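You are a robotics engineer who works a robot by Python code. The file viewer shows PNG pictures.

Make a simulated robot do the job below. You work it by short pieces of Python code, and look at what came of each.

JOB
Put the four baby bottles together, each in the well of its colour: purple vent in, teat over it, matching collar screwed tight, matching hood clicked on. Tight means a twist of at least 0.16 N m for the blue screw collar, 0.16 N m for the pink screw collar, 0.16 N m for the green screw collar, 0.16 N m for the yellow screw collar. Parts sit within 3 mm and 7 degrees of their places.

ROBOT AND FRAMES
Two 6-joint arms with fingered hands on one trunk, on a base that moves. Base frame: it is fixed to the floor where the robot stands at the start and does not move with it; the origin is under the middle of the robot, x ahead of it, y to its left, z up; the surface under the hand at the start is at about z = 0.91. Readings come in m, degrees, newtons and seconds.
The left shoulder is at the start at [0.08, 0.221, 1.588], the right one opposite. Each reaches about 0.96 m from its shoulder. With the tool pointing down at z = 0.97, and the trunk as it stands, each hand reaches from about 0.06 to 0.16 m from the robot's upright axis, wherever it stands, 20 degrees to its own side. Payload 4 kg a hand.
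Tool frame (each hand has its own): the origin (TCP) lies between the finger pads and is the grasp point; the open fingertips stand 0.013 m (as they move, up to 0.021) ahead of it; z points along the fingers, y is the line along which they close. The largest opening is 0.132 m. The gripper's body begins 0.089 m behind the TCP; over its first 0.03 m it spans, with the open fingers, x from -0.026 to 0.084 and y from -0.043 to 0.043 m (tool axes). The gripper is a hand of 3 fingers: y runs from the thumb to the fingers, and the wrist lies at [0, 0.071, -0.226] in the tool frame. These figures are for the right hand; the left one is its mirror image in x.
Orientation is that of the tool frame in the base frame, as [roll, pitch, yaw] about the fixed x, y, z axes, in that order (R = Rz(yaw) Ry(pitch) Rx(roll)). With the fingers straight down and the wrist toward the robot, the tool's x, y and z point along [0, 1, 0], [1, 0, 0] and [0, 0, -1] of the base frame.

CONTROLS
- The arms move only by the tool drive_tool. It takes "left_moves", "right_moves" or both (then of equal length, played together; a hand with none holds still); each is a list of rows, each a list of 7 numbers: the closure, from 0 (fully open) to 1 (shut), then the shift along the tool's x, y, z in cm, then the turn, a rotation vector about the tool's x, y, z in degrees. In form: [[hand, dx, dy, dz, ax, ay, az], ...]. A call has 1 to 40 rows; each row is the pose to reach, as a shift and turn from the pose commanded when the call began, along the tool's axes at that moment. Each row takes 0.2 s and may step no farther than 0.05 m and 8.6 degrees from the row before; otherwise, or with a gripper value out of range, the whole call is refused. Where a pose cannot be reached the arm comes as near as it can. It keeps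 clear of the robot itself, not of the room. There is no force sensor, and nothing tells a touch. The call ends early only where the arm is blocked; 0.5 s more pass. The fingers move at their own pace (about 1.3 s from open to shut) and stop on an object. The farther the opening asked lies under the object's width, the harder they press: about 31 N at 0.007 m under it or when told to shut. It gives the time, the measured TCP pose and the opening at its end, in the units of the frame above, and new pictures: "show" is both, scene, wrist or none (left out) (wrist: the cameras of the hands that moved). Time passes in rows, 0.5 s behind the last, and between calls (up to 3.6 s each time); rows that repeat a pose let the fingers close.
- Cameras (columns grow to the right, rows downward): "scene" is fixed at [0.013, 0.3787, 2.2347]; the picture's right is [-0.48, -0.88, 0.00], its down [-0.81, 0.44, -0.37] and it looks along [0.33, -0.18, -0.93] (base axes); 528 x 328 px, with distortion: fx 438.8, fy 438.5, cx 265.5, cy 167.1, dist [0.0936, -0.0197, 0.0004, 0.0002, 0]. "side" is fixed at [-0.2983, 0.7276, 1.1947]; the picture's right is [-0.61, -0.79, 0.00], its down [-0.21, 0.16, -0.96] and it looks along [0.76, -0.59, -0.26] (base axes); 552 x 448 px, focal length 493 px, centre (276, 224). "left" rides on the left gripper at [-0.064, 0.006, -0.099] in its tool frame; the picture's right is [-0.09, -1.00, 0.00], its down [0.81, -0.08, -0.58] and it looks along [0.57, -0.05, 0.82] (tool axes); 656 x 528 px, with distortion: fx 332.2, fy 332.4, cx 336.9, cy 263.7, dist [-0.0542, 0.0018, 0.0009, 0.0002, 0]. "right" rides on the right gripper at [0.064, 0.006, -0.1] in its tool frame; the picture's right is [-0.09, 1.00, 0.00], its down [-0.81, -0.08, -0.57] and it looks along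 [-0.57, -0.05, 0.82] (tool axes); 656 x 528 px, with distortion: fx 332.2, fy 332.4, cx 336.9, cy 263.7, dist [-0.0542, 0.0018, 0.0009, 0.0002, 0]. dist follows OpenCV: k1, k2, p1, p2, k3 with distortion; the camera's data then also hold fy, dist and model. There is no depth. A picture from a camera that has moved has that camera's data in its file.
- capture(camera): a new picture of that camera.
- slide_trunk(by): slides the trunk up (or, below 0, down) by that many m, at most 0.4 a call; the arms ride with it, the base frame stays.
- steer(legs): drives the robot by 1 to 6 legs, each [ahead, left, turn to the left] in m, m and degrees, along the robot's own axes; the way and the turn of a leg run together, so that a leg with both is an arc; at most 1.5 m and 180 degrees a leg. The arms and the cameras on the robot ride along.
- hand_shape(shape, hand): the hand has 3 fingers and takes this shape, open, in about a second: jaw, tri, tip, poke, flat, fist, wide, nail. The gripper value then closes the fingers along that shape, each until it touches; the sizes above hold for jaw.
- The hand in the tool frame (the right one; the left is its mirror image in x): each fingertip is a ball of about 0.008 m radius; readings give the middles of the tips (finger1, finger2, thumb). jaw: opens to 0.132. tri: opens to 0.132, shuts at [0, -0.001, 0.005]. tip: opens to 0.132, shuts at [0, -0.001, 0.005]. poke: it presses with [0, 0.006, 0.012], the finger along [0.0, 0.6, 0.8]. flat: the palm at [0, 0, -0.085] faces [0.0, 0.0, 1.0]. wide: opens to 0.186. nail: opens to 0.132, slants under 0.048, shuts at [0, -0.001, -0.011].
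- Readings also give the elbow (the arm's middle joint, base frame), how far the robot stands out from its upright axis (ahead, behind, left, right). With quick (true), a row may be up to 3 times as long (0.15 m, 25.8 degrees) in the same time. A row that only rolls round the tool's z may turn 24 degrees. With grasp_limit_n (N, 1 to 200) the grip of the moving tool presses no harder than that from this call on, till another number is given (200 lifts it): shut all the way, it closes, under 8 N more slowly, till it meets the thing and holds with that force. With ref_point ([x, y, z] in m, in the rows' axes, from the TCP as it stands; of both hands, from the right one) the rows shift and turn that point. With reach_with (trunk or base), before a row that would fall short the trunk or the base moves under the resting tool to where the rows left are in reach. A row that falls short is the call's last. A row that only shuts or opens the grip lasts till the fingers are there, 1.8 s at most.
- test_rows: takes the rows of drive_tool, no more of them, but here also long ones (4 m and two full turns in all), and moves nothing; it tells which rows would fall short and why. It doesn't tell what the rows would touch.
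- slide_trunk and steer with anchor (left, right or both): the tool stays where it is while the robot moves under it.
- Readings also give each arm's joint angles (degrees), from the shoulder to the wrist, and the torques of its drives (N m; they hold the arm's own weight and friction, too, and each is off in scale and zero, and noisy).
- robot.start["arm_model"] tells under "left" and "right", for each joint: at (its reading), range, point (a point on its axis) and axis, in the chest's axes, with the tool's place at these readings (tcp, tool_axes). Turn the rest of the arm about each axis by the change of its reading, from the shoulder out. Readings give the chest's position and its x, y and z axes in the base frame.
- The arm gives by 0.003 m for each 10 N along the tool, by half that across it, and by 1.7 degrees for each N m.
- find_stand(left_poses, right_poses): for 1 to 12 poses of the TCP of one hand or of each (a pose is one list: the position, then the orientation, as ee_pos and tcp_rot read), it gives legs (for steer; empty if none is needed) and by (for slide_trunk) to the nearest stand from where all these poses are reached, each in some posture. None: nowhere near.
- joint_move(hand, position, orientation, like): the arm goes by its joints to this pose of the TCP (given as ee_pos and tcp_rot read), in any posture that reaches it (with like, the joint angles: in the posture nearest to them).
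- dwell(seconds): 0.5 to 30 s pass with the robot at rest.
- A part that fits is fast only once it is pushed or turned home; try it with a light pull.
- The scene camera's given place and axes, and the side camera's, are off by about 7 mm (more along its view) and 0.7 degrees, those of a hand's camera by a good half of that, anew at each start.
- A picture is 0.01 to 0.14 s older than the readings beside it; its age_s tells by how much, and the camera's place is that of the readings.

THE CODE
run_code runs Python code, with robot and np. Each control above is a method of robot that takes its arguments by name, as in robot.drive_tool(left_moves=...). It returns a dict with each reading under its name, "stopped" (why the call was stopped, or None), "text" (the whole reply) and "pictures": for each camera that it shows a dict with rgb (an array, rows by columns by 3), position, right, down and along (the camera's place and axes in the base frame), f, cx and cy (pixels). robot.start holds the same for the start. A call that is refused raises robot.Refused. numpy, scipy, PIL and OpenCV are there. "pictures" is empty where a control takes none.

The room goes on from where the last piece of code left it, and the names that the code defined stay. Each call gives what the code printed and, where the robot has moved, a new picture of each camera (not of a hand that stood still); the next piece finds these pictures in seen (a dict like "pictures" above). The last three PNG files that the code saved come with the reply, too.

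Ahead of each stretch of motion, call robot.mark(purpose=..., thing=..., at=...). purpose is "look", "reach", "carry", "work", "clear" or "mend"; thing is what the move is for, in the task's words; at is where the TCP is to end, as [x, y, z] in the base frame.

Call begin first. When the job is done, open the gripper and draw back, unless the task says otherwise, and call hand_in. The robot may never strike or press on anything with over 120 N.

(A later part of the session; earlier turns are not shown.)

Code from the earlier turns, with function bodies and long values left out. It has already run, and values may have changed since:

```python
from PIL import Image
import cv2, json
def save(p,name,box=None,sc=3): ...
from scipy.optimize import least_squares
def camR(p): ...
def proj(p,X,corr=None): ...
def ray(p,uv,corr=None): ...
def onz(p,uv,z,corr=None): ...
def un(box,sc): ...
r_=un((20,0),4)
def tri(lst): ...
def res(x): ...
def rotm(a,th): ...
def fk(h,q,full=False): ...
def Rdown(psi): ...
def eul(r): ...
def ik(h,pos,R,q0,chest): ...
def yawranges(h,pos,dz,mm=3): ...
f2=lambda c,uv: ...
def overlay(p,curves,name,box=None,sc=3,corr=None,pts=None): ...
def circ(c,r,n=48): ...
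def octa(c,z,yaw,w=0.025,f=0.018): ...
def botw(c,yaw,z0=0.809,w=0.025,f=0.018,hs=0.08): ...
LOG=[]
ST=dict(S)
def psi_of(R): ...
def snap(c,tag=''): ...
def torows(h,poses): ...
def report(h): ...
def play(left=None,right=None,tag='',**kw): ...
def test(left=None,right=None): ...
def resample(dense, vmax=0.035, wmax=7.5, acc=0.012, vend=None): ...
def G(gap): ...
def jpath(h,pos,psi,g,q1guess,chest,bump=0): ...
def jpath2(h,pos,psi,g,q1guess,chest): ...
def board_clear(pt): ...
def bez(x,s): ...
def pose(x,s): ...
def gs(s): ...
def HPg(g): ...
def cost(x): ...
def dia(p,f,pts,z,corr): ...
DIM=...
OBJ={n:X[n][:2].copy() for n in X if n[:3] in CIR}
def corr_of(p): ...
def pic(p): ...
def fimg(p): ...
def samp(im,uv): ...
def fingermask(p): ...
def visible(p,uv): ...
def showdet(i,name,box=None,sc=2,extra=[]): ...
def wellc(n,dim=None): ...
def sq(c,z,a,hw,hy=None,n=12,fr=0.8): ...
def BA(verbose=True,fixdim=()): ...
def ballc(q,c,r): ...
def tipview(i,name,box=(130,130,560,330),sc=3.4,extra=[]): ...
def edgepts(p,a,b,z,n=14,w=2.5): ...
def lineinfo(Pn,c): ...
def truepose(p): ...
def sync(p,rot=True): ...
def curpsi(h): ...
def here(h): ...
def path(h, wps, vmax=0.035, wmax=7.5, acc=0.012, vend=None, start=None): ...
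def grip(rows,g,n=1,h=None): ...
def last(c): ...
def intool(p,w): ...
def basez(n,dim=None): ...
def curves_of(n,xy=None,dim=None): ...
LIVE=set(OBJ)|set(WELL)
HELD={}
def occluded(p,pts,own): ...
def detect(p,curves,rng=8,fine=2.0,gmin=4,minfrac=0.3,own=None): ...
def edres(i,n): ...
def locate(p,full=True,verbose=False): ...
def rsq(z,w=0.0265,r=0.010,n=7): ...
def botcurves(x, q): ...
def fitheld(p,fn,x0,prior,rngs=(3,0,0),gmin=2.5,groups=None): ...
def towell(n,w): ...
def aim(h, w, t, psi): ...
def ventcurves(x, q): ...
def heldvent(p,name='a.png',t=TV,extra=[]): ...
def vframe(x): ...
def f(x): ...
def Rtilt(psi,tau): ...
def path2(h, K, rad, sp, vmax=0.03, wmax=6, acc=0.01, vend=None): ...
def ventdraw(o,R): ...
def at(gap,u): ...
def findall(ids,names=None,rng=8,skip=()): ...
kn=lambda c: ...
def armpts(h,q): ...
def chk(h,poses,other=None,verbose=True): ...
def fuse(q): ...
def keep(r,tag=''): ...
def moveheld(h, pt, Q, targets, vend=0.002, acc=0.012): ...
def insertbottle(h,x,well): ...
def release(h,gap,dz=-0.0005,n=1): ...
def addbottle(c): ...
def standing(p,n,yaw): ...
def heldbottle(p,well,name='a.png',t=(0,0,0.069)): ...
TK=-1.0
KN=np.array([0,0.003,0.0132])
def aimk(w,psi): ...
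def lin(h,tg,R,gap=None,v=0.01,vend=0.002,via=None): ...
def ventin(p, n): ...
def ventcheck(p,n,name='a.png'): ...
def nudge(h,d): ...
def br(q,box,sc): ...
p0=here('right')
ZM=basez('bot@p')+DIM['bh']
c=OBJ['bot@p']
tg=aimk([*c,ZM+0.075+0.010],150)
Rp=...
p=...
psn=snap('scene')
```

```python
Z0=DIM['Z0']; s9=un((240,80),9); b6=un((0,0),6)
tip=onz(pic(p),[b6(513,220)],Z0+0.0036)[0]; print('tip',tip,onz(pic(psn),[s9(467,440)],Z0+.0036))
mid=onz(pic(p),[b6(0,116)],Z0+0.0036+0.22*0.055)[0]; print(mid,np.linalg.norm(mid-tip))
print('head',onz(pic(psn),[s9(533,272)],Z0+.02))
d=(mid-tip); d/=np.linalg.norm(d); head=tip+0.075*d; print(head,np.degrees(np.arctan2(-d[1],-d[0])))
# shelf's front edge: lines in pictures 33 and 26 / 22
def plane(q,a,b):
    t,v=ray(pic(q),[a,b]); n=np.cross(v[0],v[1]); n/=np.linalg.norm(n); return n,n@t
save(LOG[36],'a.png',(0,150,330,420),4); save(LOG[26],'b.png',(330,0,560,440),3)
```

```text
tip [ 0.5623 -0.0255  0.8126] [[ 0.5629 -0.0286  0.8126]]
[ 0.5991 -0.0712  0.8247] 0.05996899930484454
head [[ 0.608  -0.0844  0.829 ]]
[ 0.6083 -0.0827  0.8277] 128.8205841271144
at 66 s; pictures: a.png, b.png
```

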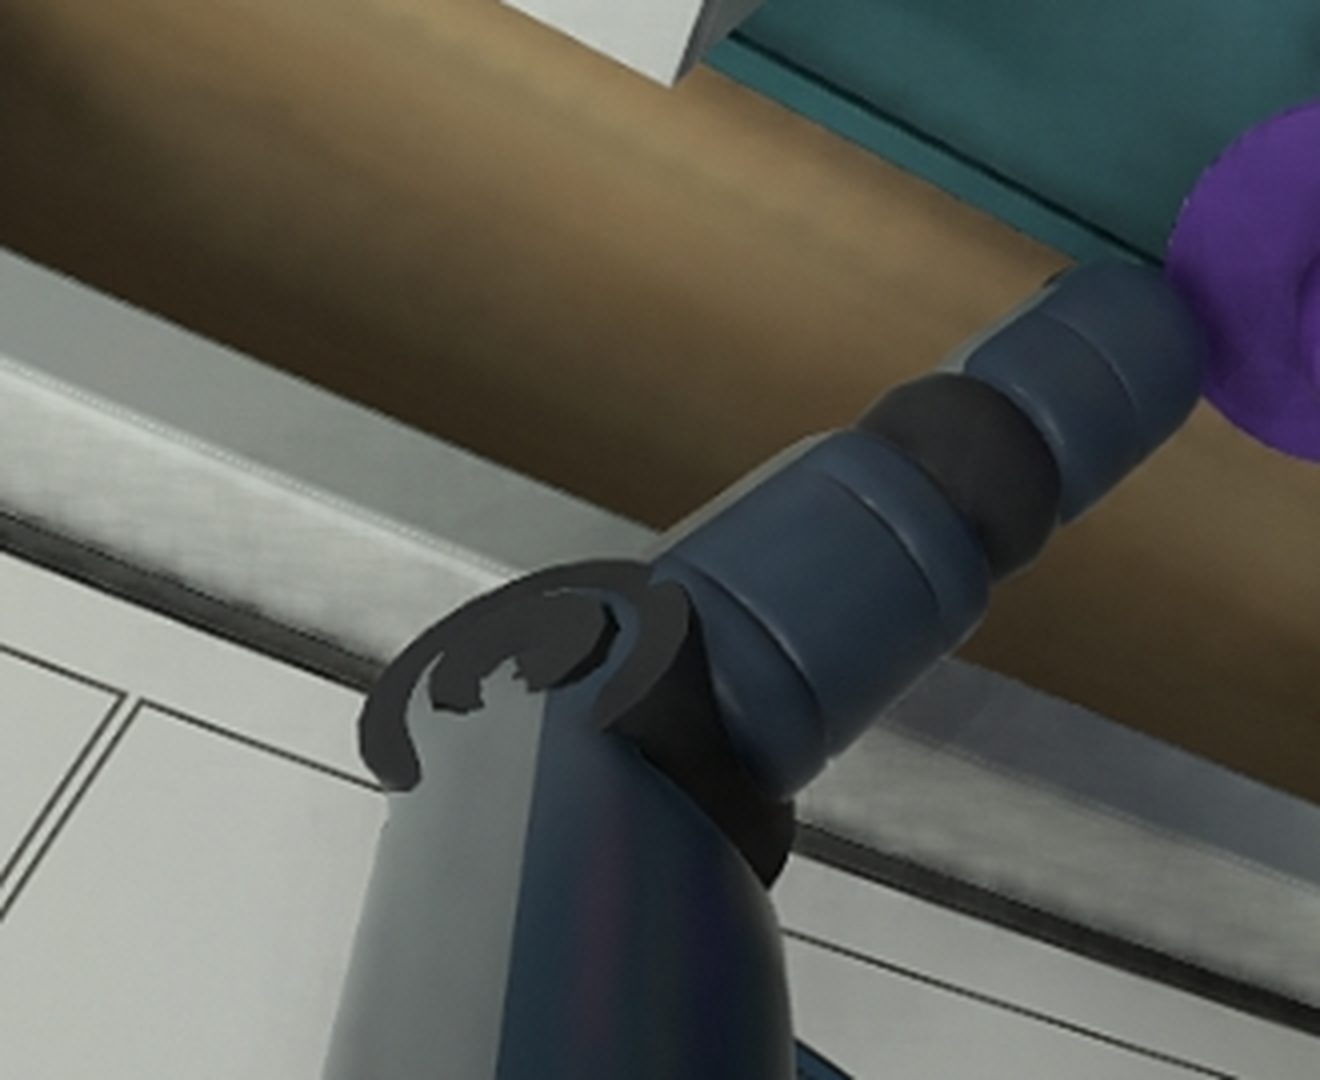

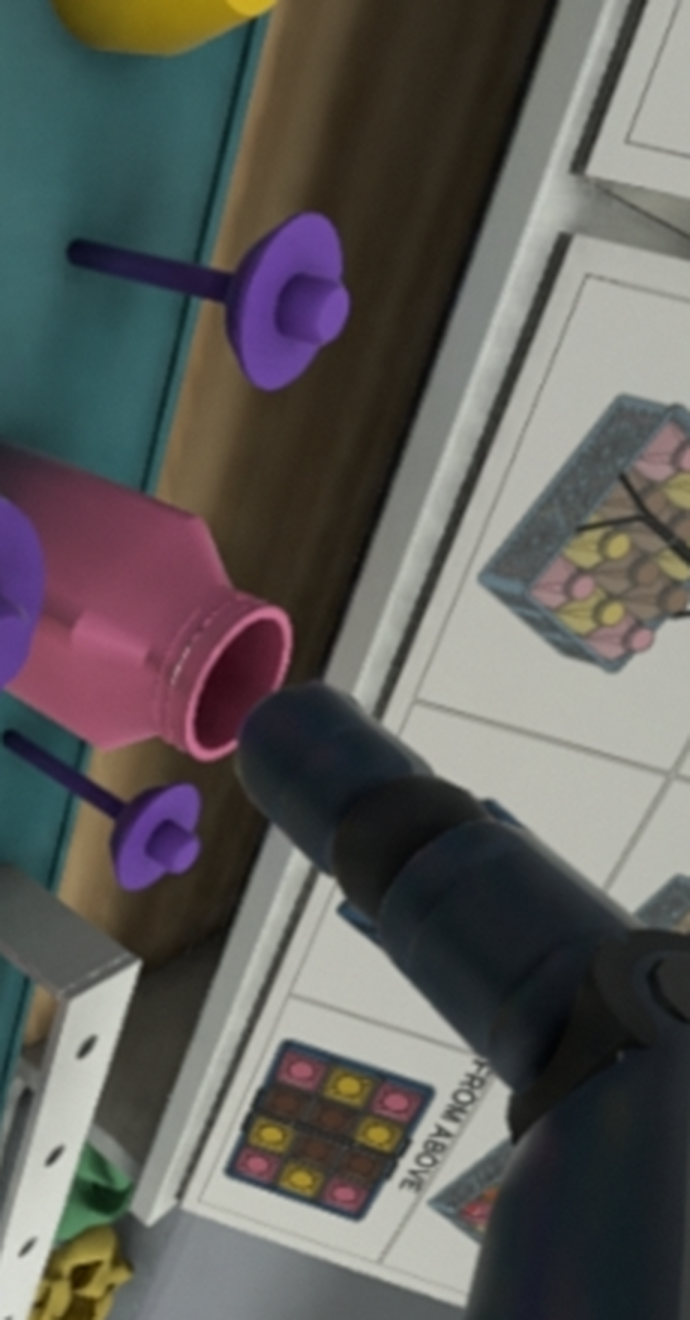

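```python
a4=un((0,150),4); b3=un((330,0),3)
def inter(pls,ys=(-0.2,0.1)):
    return [np.r_[np.linalg.lstsq(np.array([[n[0],n[2]] for n,d in pls]),np.array([d-n[1]*y for n,d in pls]),rcond=None)[0],y][[0,2,1]] for y in ys]
print('shelf top edge',inter([plane(LOG[36],a4(0,362),a4(1319,890)),plane(LOG[1],r_(1030,0),r_(1245,1190)),plane(LOG[26],b3(603,0),b3(150,1225))]))
print('shelf low edge',inter([plane(LOG[36],a4(0,247),a4(1319,805)),plane(LOG[26],b3(553,0),b3(135,1215))]))
print('board foot',inter([plane(LOG[36],a4(0,552),a4(1319,1035)),plane(LOG[1],r_(1118,0),r_(1232,760))]))
print('rack corners',onz(pic(LOG[36]),[(208,66),(167,171)],Z0+DIM['rh']),onz(pic(LOG[8]),[(58,208),(62,254)],Z0+DIM['rh']))
print('mat rim',onz(pic(LOG[36]),[a4(735,35),a4(1160,262),a4(700,62)],Z0+.002))
```

```text
shelf top edge [array([ 0.6495, -0.2   ,  0.9087]), array([0.6398, 0.1   , 0.9079])]
shelf low edge [array([ 0.6427, -0.2   ,  0.9028]), array([0.6435, 0.1   , 0.8935])]
board foot [array([ 0.6674, -0.2   ,  0.9114]), array([0.6581, 0.1   , 0.9141])]
rack corners [[ 0.5706 -0.1231  0.8821]
 [ 0.6099 -0.122   0.8821]] [[ 0.579  -0.3867  0.8821]
 [ 0.6189 -0.3865  0.8821]]
mat rim [[ 0.6385 -0.1309  0.811 ]
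 [ 0.636  -0.0626  0.811 ]
 [ 0.6451 -0.1337  0.811 ]]
at 66 s; pictures: none, as the robot has not moved
```

```python
def crop(q,c,half,sc,curves=[]):
    u=proj(pic(q),c)[0]; box=(int(u[0]-half),int(u[1]-half),int(u[0]+half),int(u[1]+half))
    im=np.clip((q['rgb']/255.)**0.75*300,0,255).astype(np.uint8); return overlay(dict(pic(q),rgb=im),curves,None,box,sc)
def silh(q,base,prof,R=np.eye(3)):
    # outline of a body of revolution given by (z,r) pairs
    c=R.T@(q['position']-base); a0=np.arctan2(c[1],c[0]); dd=np.hypot(c[0],c[1]); pf=np.array(prof); z=np.linspace(pf[0,0],pf[-1,0],50); r=np.interp(z,pf[:,0],pf[:,1]); s=np.gradient(r,z)
    cs=(r+s*(c[2]-z))/dd; ok=np.abs(cs)<1; out=[]
    for sg in (1,-1):
        a=a0+sg*np.arccos(np.clip(cs,-1,1)); out.append((np.c_[r*np.cos(a),r*np.sin(a),z]@R.T+base)[ok])
    return [o for o in out if len(o)>1]
TP=[(0.002,0.0155),(0.008,0.0155),(0.013,0.0147),(0.018,0.012),(0.022,0.008),(0.024,0.0052),(0.031,0.0055),(0.0347,0.004)]
views=[(12,'teatB'),(12,'teatA'),(15,'teatC'),(32,'teatB'),(34,'teatB'),(26,'teatD')]
def teatviews(dr=True):
    ims=[]
    for i,n in views:
        q=LOG[i]; b=np.r_[OBJ[n],Z0]; d=np.linalg.norm(pic(q)['position']-b); half=int(0.032/d*332*1.1)
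        ims.append(cv2.resize(crop(q,b+[0,0,.015],half,480/(2*half),silh(pic(q),b,TP) if dr else []),(480,480)))
    return np.vstack([np.hstack(ims[:3]),np.hstack(ims[3:])])
Image.fromarray(teatviews(False)).save('a.png'); Image.fromarray(teatviews()).save('b.png')
```

```text
at 66 s; pictures: a.png, b.png
```

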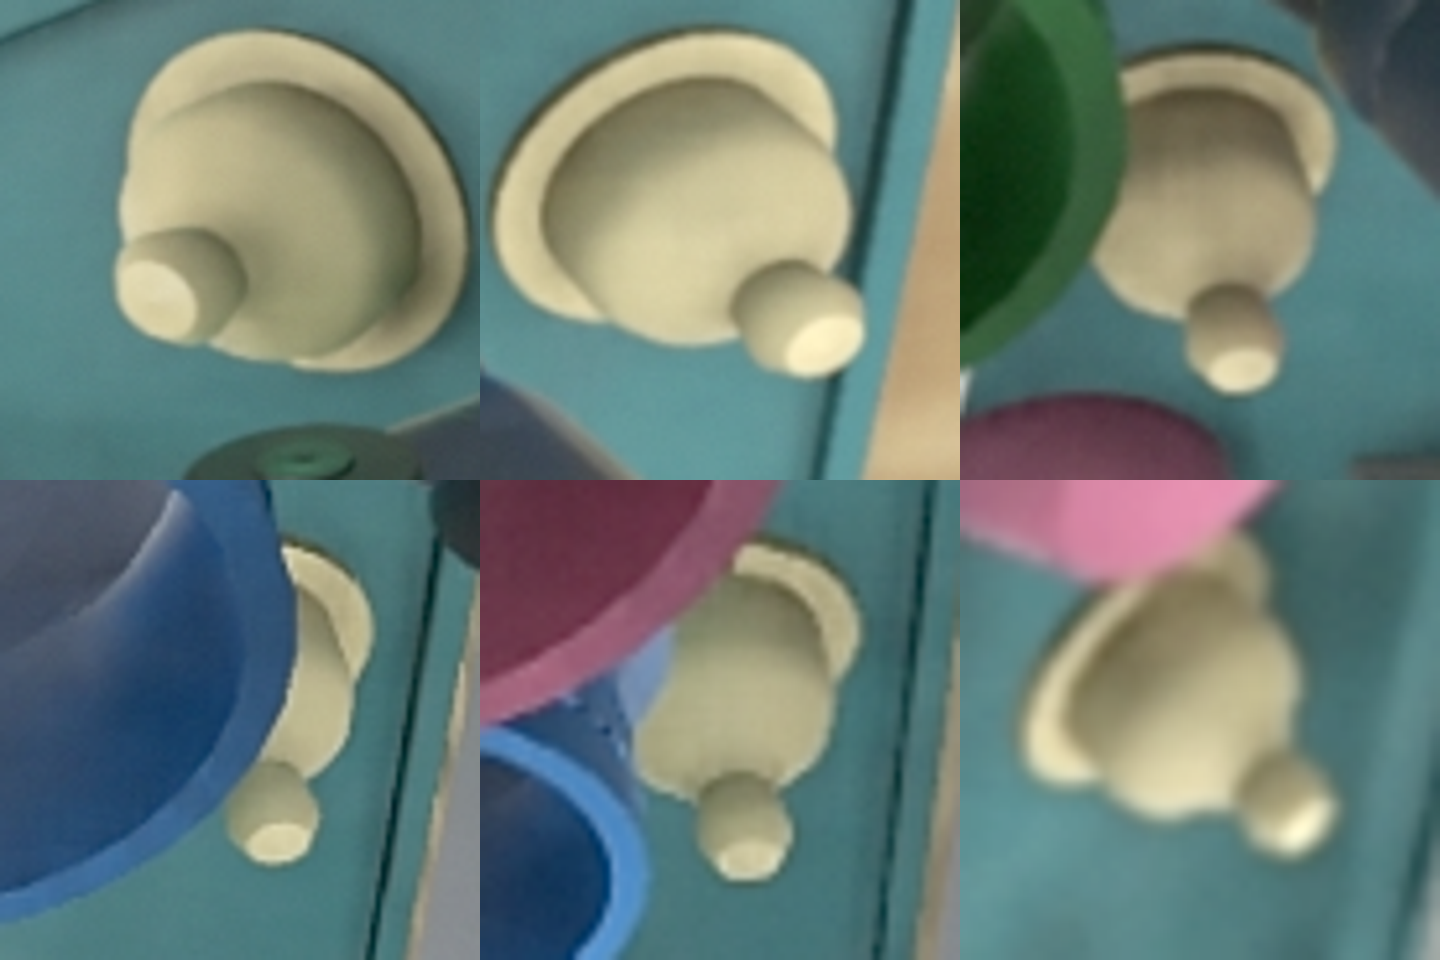

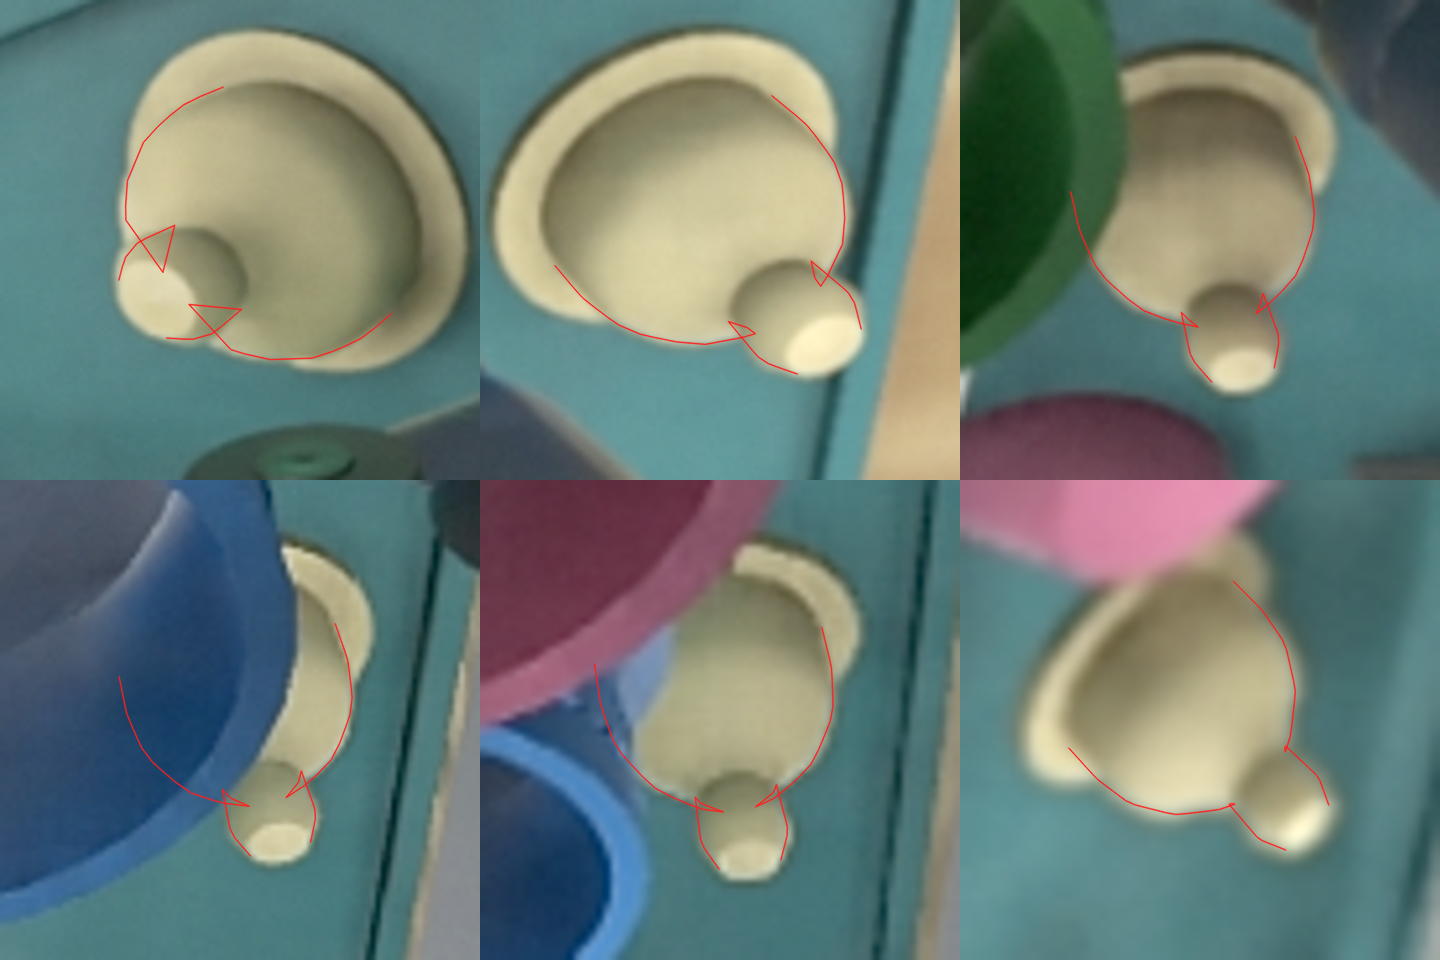

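```python
TT=np.array([0,0.0017,0.0172])   # teat's foot in the tool frame
LIVE.discard('vent3'); sync(p); p0=here('right'); tg=aim('right',[*OBJ['teatC'],Z0],TT,103)
Rp=path('right',[([0.50,0.02,0.99],125,0.043,0.05),([tg[0],tg[1],0.93],105,0.043,0.04),([tg[0],tg[1],0.868],103,0.043)],vmax=0.04)
if chk('right',Rp):
    robot.mark(purpose='reach',thing='teat',at=list(tg))
    r=play(right=Rp,tag='overtC',show='wrist'); p=last('right'); locate(p); showdet(p['id'],'a.png')
```

```text
right true [0.4403 0.1395 1.0219] off mm [-2.3 -1.8  2.7] rot [ 0.03 -0.3  -0.03]
right 12 rows; joint margin 11 at 5 arm gap 0.122 q end [-28.  18.   0.  66. -38. -95. -75.]
right pos [ 0.5202 -0.0578  0.8664] psi 103.20 err mm [-4.   0.   1.1] deg [-0.15  0.07  0.17] gap 0.0411 q [-28.5, 16.6, 0.0, 68.7, -38.5, -96.3, -75.4] tq [-0.45, 14.26, 1.75, 6.94, -0.25, 0.04, 0.07]
pic 46 PC [ 0.2 -0.1  0.4] [0.04 0.03 0.04] used ['hood_p', 'teatC', 'teatD', 'wel_y'] dropped []
right true [ 0.5201 -0.0586  0.8669] off mm [-4.1 -0.8  1.6] rot [-0.08  0.09  0.22]
at 69 s; pictures: scene, right, side, a.png
```

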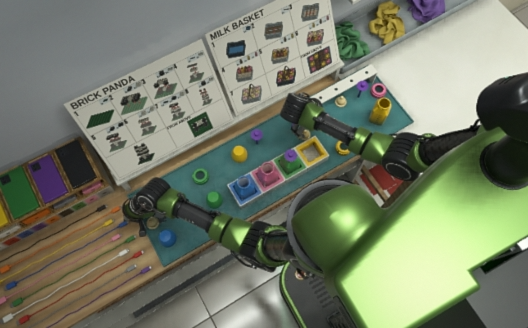

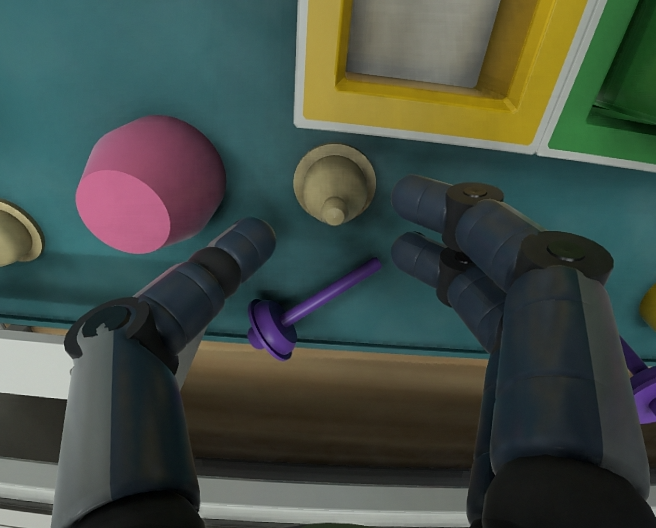

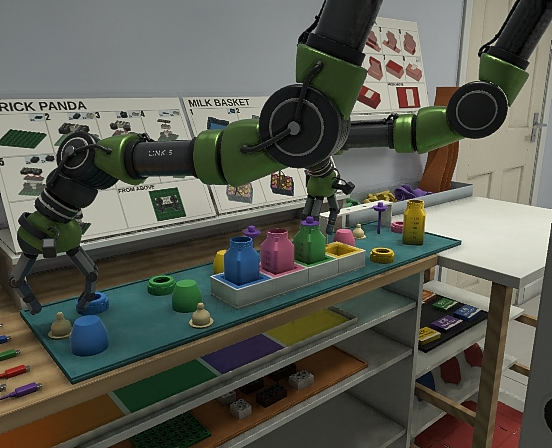

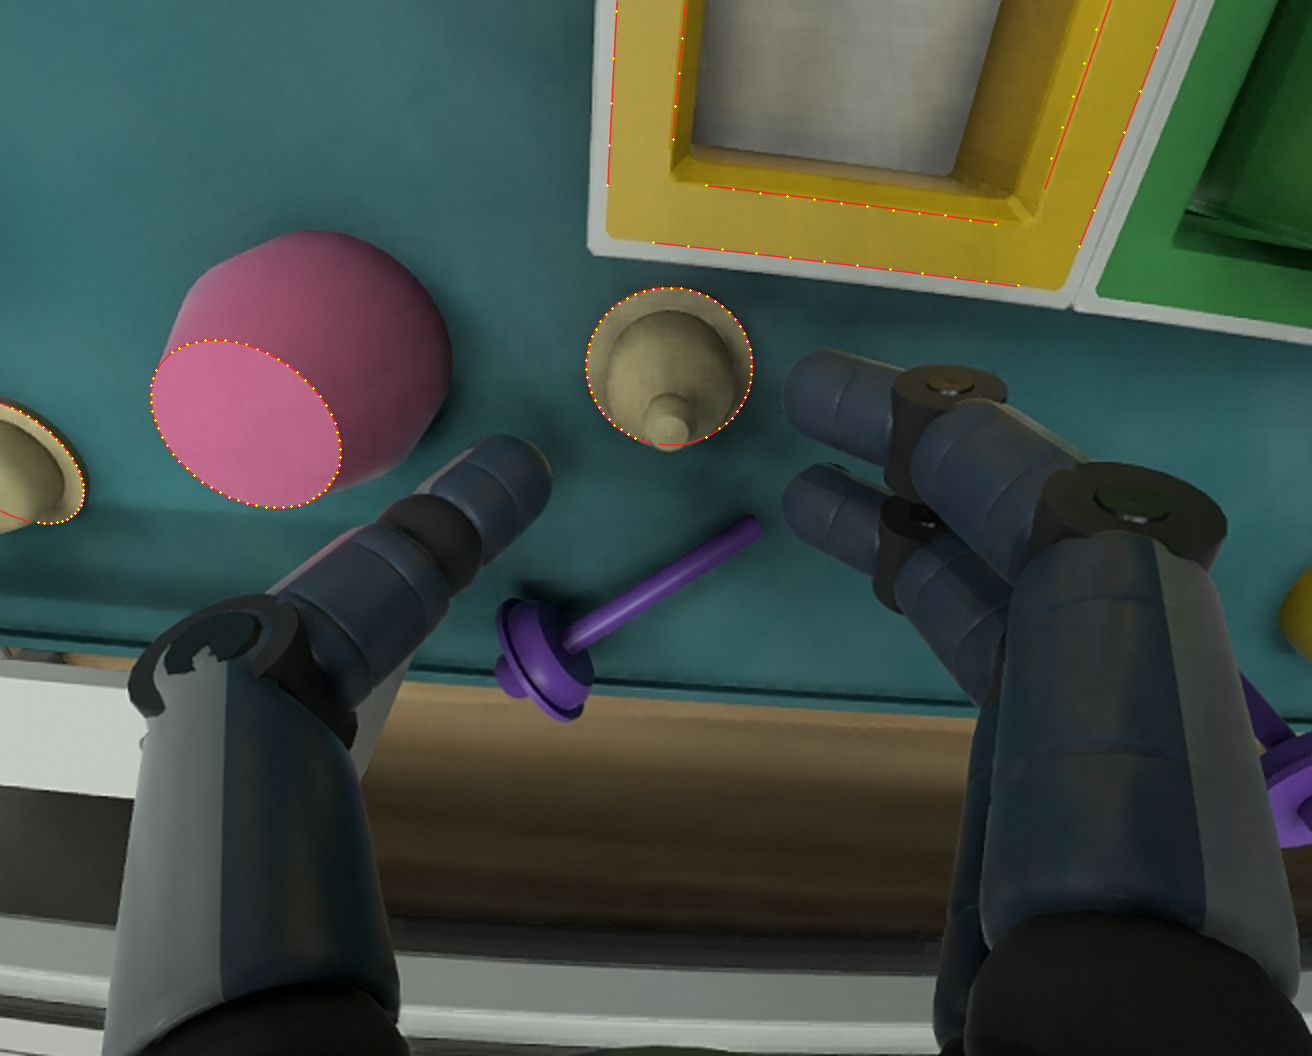

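```python
Z0=DIM['Z0']; tg=aim('right',[*OBJ['teatC'],Z0],TT,103)
Rp=lin('right',tg+[0,0,0.0005],Rdown(103),gap=0.040,v=0.014,via=0.5)
r=play(right=Rp,tag='attC',show='wrist'); p=last('right'); locate(p,False); print(intool(p,[*OBJ['teatC'],Z0]),ST['right_fingertips'])
Image.fromarray(crop(p,np.r_[OBJ['teatC'],Z0+.012],100,5,curves_of('teatC'))).save('a.png'); Image.fromarray(crop(LOG[46],head*.8+tip*.2,50,10)).save('b.png')
```

```text
right pos [ 0.5232 -0.0617  0.827 ] psi 102.70 err mm [-2.8 -2.9  1.9] deg [-0.06 -0.01 -0.08] gap 0.0394 q [-28.2, 18.7, 0.0, 58.9, -38.3, -89.9, -70.0] tq [-0.51, 15.11, 0.8, 6.31, -0.21, 0.09, 0.19]
pic 47 PC [-0.1  0.2  0. ] [-0.04 -0.04  0.01] used ['hole1', 'hood_p', 'teatC'] dropped []
right true [ 0.5233 -0.0604  0.827 ] off mm [-2.8 -1.6  1.9] rot [-0.09 -0.1  -0.05]
[0.0012 0.0028 0.018 ] [[0.0118, 0.0282, 0.0066], [-0.0126, 0.0276, 0.0055], [-0.0007, -0.0291, 0.0042]]
at 70 s; pictures: scene, right, side, a.png, b.png
```

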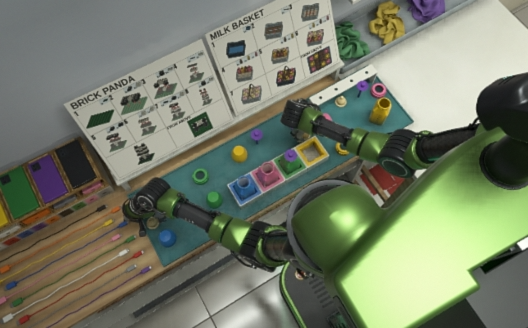

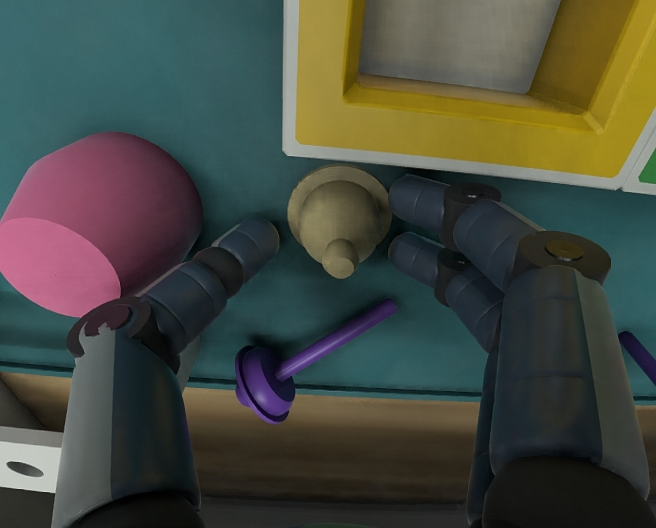

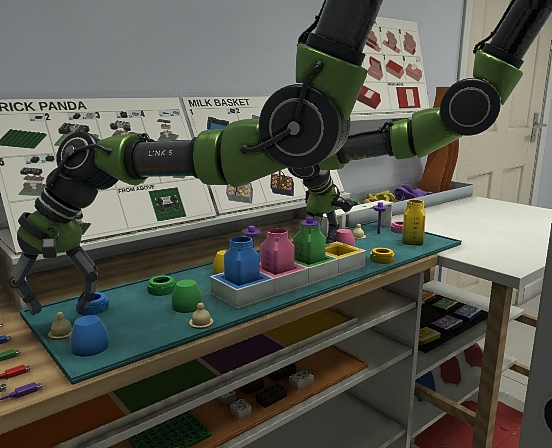

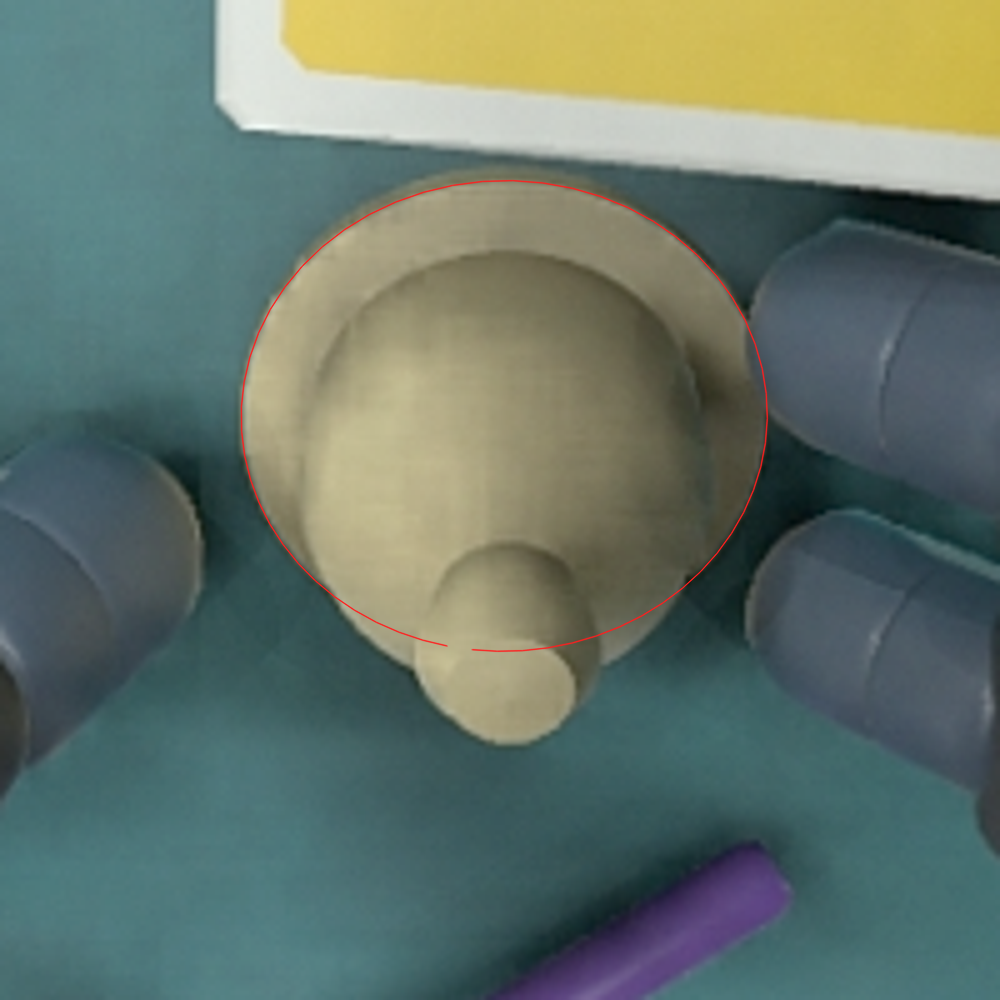

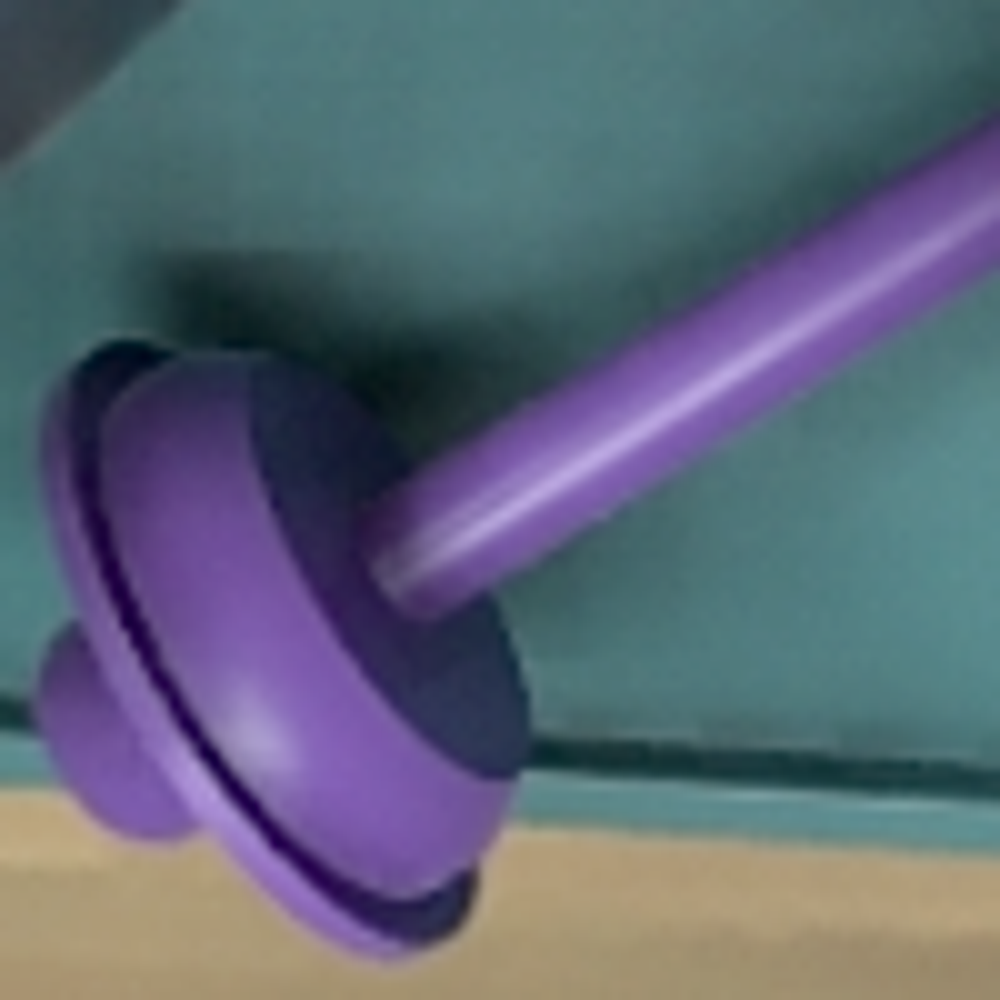

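```python
def teatcurves(x,q):
    R=vframe(x); T=lambda a:np.array(a)@R.T+x[:3]
    c=R.T@(q['position']-x[:3]); a0=np.arctan2(c[1],c[0]); t=a0+np.linspace(-1.1,1.1,30)
    return [T(circ([0,0,DIM['th']],DIM['tr'],60)[:-1]),T(np.c_[TDR*np.cos(t),TDR*np.sin(t),0*t+TDZ]),T(circ([0,0,TTZ],TTR,24)[:-1])]
TDR,TDZ,TTZ,TTR=0.0151,0.002,0.0348,0.0042
def heldteat(p,name='a.png',t=TT,extra=[],pr=np.array([.003,.003,.003,.05,.05])):
    o,R=truepose(p); x0=np.r_[o+R@t,0,0]
    x,cs,E=fitheld(p,teatcurves,x0,pr,rngs=(6,2,0),groups=[[0,1],[2]],gmin=2.5)
    print('teat foot',x[:3],'tilt',np.round(np.degrees(x[3:5]),2),'in tool',intool(p,x[:3]))
    if name: overlay(pic(p),cs+extra,name,(240,120,440,310),5,None,E)
    return x
x=heldteat(p,'b.png')
Rp=grip(nudge('right',intool(p,[*OBJ['teatC'],Z0])-TT),1.0,1)
r=play(right=Rp,tag='griptC',show='wrist',grasp_limit_n=5); print(ST['right_fingertips'])
LIVE.discard('teatC'); HELD['right']=('tea',TT); p=snap('right'); locate(p,False); x=heldteat(p)
```

```text
fit rms px [(0, 40, 0.56), (1, 29, 0.55), (2, 18, 0.48)]
teat foot [ 0.5212 -0.058   0.809 ] tilt [0.13 0.36] in tool [0.0015 0.0029 0.018 ]
right pos [ 0.5215 -0.0589  0.8255] psi 102.80 err mm [-3.1 -0.9  1.3] deg [-0.06 -0.01  0.02] gap 0.0242 q [-28.4, 18.5, 0.0, 59.0, -38.3, -89.9, -69.8] tq [-0.16, 15.77, 1.67, 6.27, -0.37, -0.04, 0.11]
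[[0.0123, 0.0186, 0.0061], [-0.0116, 0.0188, 0.0051], [0.0003, -0.0222, 0.0051]]
pic 49 PC [-0.4 -0.7  0.8] [-0.02 -0.07 -0.07] used ['hole1', 'hood_p'] dropped []
right true [ 0.5216 -0.0596  0.826 ] off mm [-3.  -1.5  1.8] rot [-0.08 -0.1  -0.07]
fit rms px [(0, 20, 0.55), (1, 22, 0.4), (2, 20, 0.25)]
teat foot [ 0.5219 -0.0591  0.8073] tilt [-1.22  1.58] in tool [-0.0003  0.0004  0.0187]
at 71 s; pictures: scene, right, side, b.png, a.png
```

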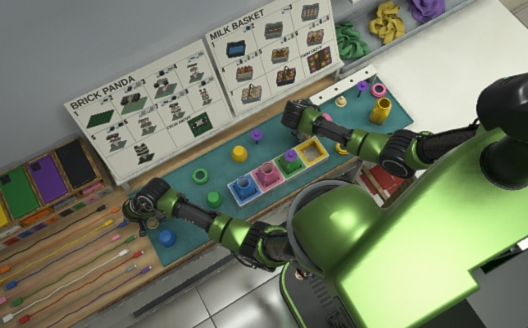

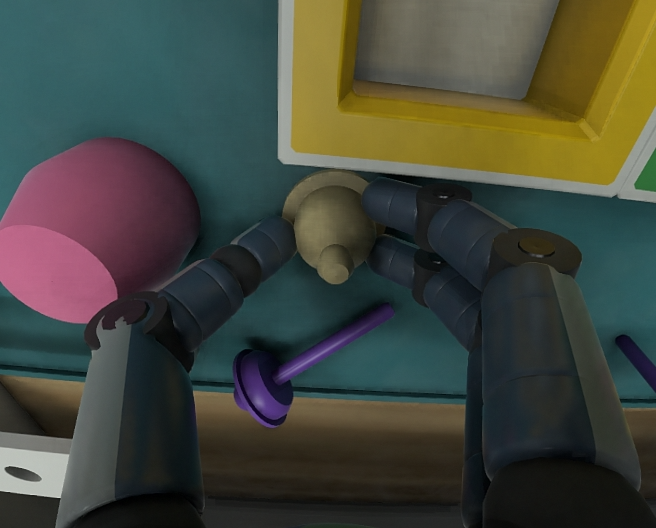

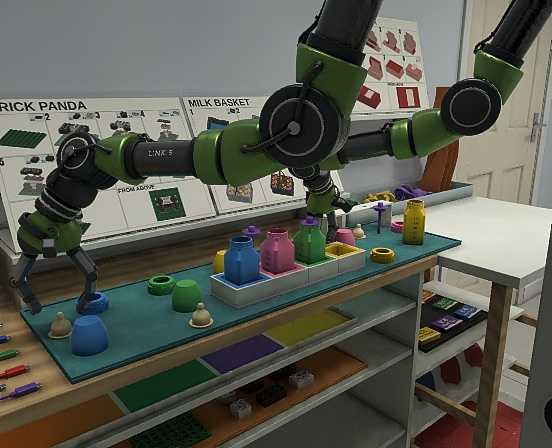

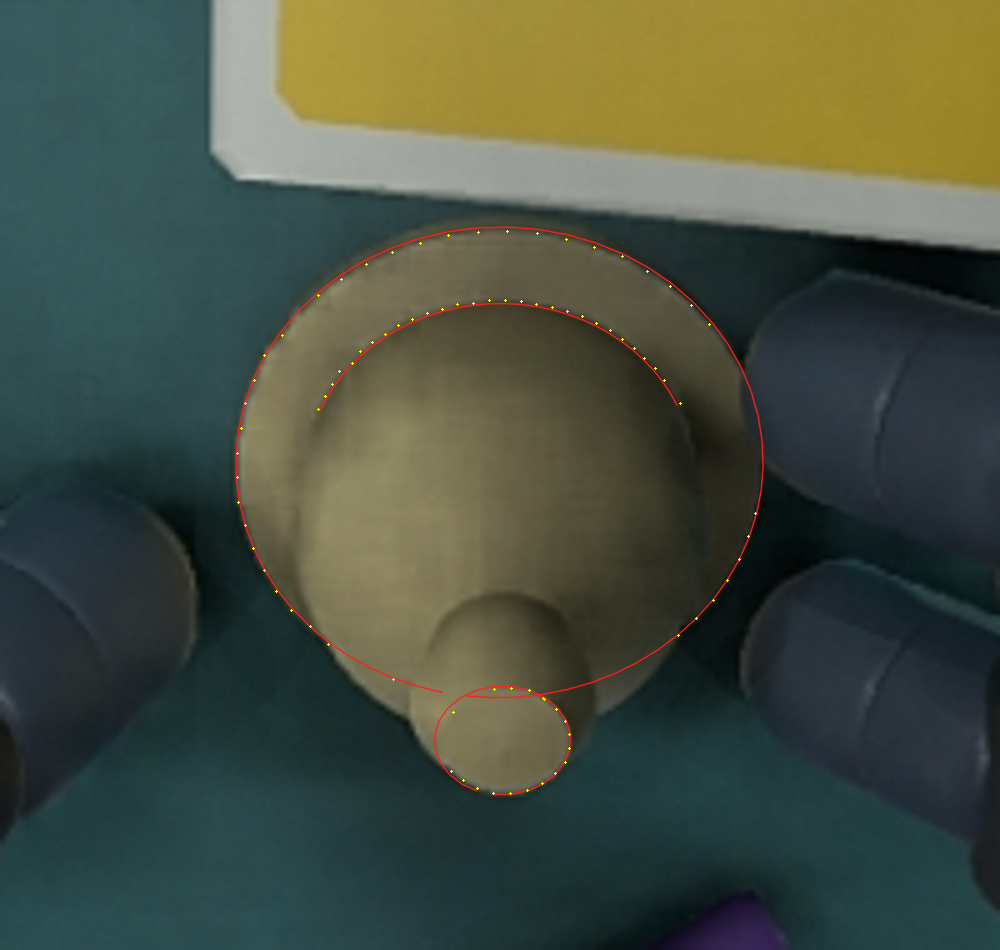

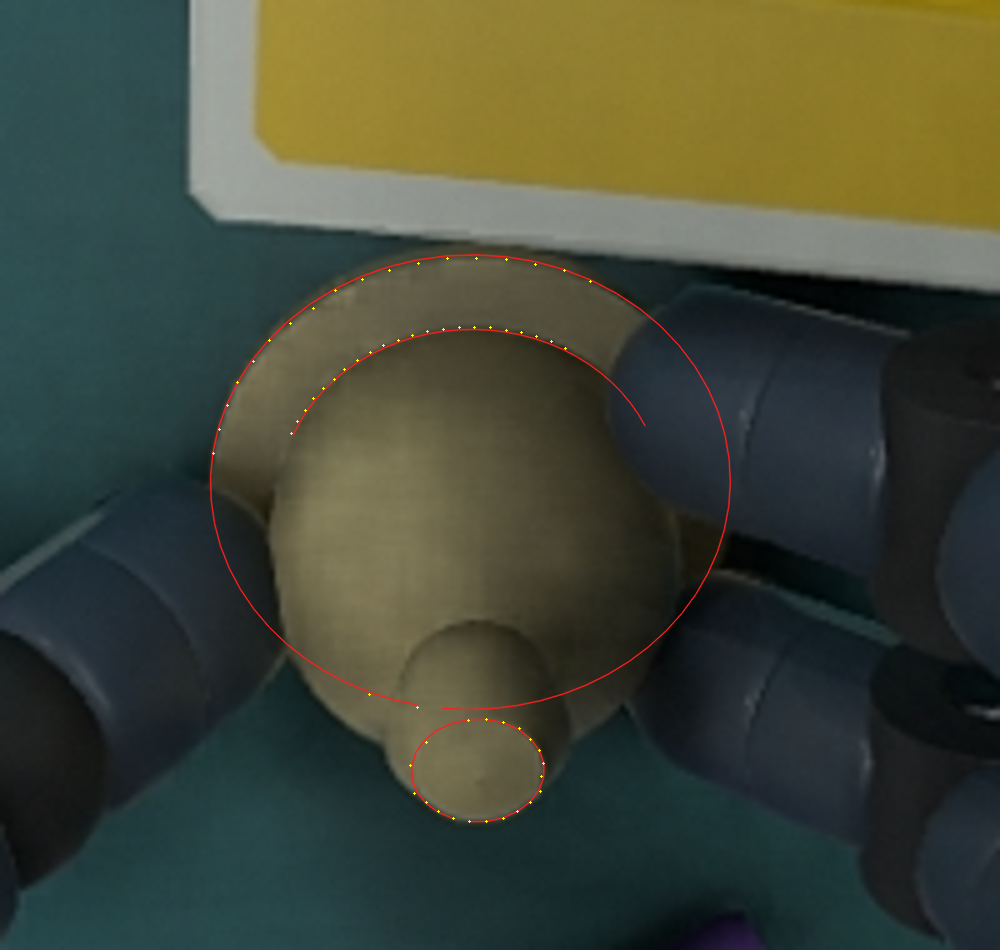

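```python
pg=p; p0=here('right'); c=OBJ['vent@g']; ZV=basez('vent@g')+DIM['vh']; print(c,ZV)
robot.mark(purpose='carry',thing='teat to the green bottle',at=[*c,ZV+0.017])
r=play(right=lin('right',p0+[0,0,0.015],Rdown(103),v=0.008),tag='lifttC',show='wrist'); print(ST['right_fingertips'],ST['time'])
def pair(a,b,box=(260,150,410,300),sc=4.5,name='a.png'):
    f=lambda q:np.clip((q['rgb'][box[1]:box[3],box[0]:box[2]]/255.)**0.75*300,0,255).astype(np.uint8)
    im=cv2.resize(np.hstack([f(a),f(b)]),None,fx=sc,fy=sc,interpolation=cv2.INTER_CUBIC); Image.fromarray(im).save(name)
p=snap('right'); locate(p,False); x=heldteat(p,None); pair(pg,p)
```

```text
[0.4381 0.0546] 0.9251402491566524
right pos [ 0.5222 -0.059   0.8419] psi 103.30 err mm [-2.4 -1.   2.7] deg [-0.03  0.11  0.23] gap 0.0235 q [-28.4, 17.7, 0.0, 63.0, -38.1, -92.3, -72.5] tq [-0.68, 14.85, 1.84, 5.95, -0.39, -0.04, 0.09]
[[0.0123, 0.0186, 0.0061], [-0.0116, 0.0188, 0.0051], [-0.0002, -0.0213, 0.0036]] 72.0
pic 51 PC [-0.4  0.4 -0.1] [ 0.01 -0.07  0.01] used ['hole1', 'hood_p', 'wel_y'] dropped []
right true [ 0.5211 -0.0585  0.8419] off mm [-3.5 -0.5  2.6] rot [0.1  0.1  0.26]
fit rms px [(0, 19, 0.49), (1, 20, 0.28), (2, 18, 0.19)]
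teat foot [ 0.5213 -0.0578  0.8227] tilt [-1.24  2.57] in tool [-0.0004  0.0007  0.0192]
at 72 s; pictures: scene, right, side, a.png
```

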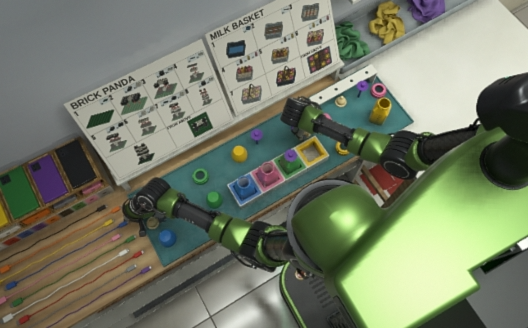

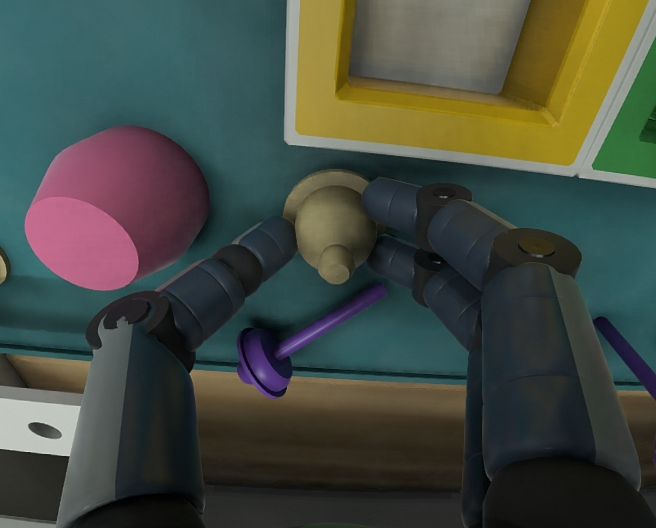

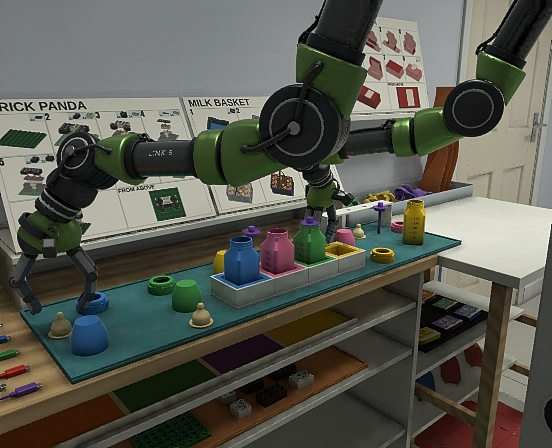

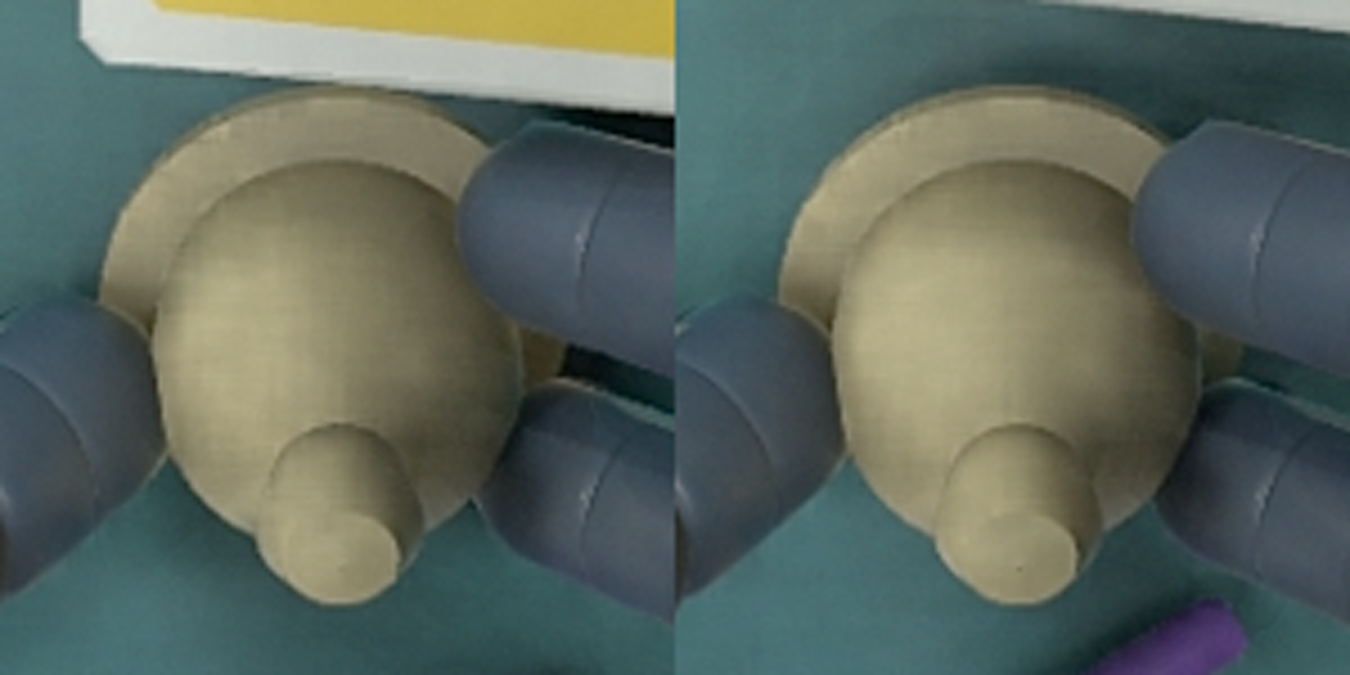

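```python
TTP=np.array([.003,.003,.0003,.006,.006])
def discfit(p,n,z=None):
    x0=np.r_[OBJ[n],basez(n)+DIM['vh'],0,0]; 
    d=detect(p,curves_of(n),4,minfrac=0.15,own=n)
    if not d: print('disc not seen'); return x0[:3],None
    q=pic(p); I,E,N=d[0]
    o=least_squares(lambda y:((proj(q,curves_of(n,y)[0][I])-E)*N).sum(1),OBJ[n],x_scale=1e-3); print(n,'seen at',o.x,'pts',len(I),'rms',round(float(np.sqrt(np.mean(o.fun**2))),2),'map',OBJ[n]); return np.r_[o.x,x0[2]],E
tg=aim('right',[*c,ZV+0.018],[0,0.001,0.0175],135); p0=here('right')
Rp=path('right',[([p0[0],p0[1],0.955],107,None,0.04),([tg[0]+0.01,tg[1]-0.015,0.982],133,None,0.02),(tg,135,None)],vmax=0.035)
if chk('right',Rp):
    r=play(right=Rp,tag='tCover',show='wrist'); p=snap('right'); locate(p); w,E=discfit(p,'vent@g'); x=heldteat(p,t=[0,0.001,0.0175],pr=TTP,extra=curves_of('vent@g',w[:2])); print('d mm',1e3*(w-x[:3]))
```

```text
right 11 rows; joint margin 11 at 5 arm gap 0.158 q end [ -46.   11.    0.   91.  -41. -100.  -97.]
right pos [0.4391 0.0531 0.9605] psi 135.00 err mm [-3.1 -1.3  2.5] deg [-0.04  0.24  0.26] gap 0.0234 q [-46.5, 10.2, 0.0, 93.1, -40.8, -101.2, -97.4] tq [-0.02, 12.39, 1.2, 6.68, -0.45, 0.24, 0.01]
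pic 53 PC [-0.   0.7 -0. ] [-0.02  0.07 -0.05] used ['col_g', 'hood_y', 'teatB', 'vent2', 'vent@g', 'wel_y'] dropped []
right true [0.4387 0.0545 0.9609] off mm [-3.5  0.1  2.9] rot [0.   0.28 0.12]
vent@g seen at [0.4381 0.0544] pts 19 rms 0.35 map [0.4381 0.0545]
fit rms px [(0, 18, 0.52), (1, 17, 0.31), (2, 21, 0.8)]
teat foot [0.4372 0.0546 0.9452] tilt [-0.48  0.45] in tool [0.0009 0.0012 0.0157]
d mm [  0.8793  -0.2852 -20.1937]
at 75 s; pictures: scene, right, side, a.png
```

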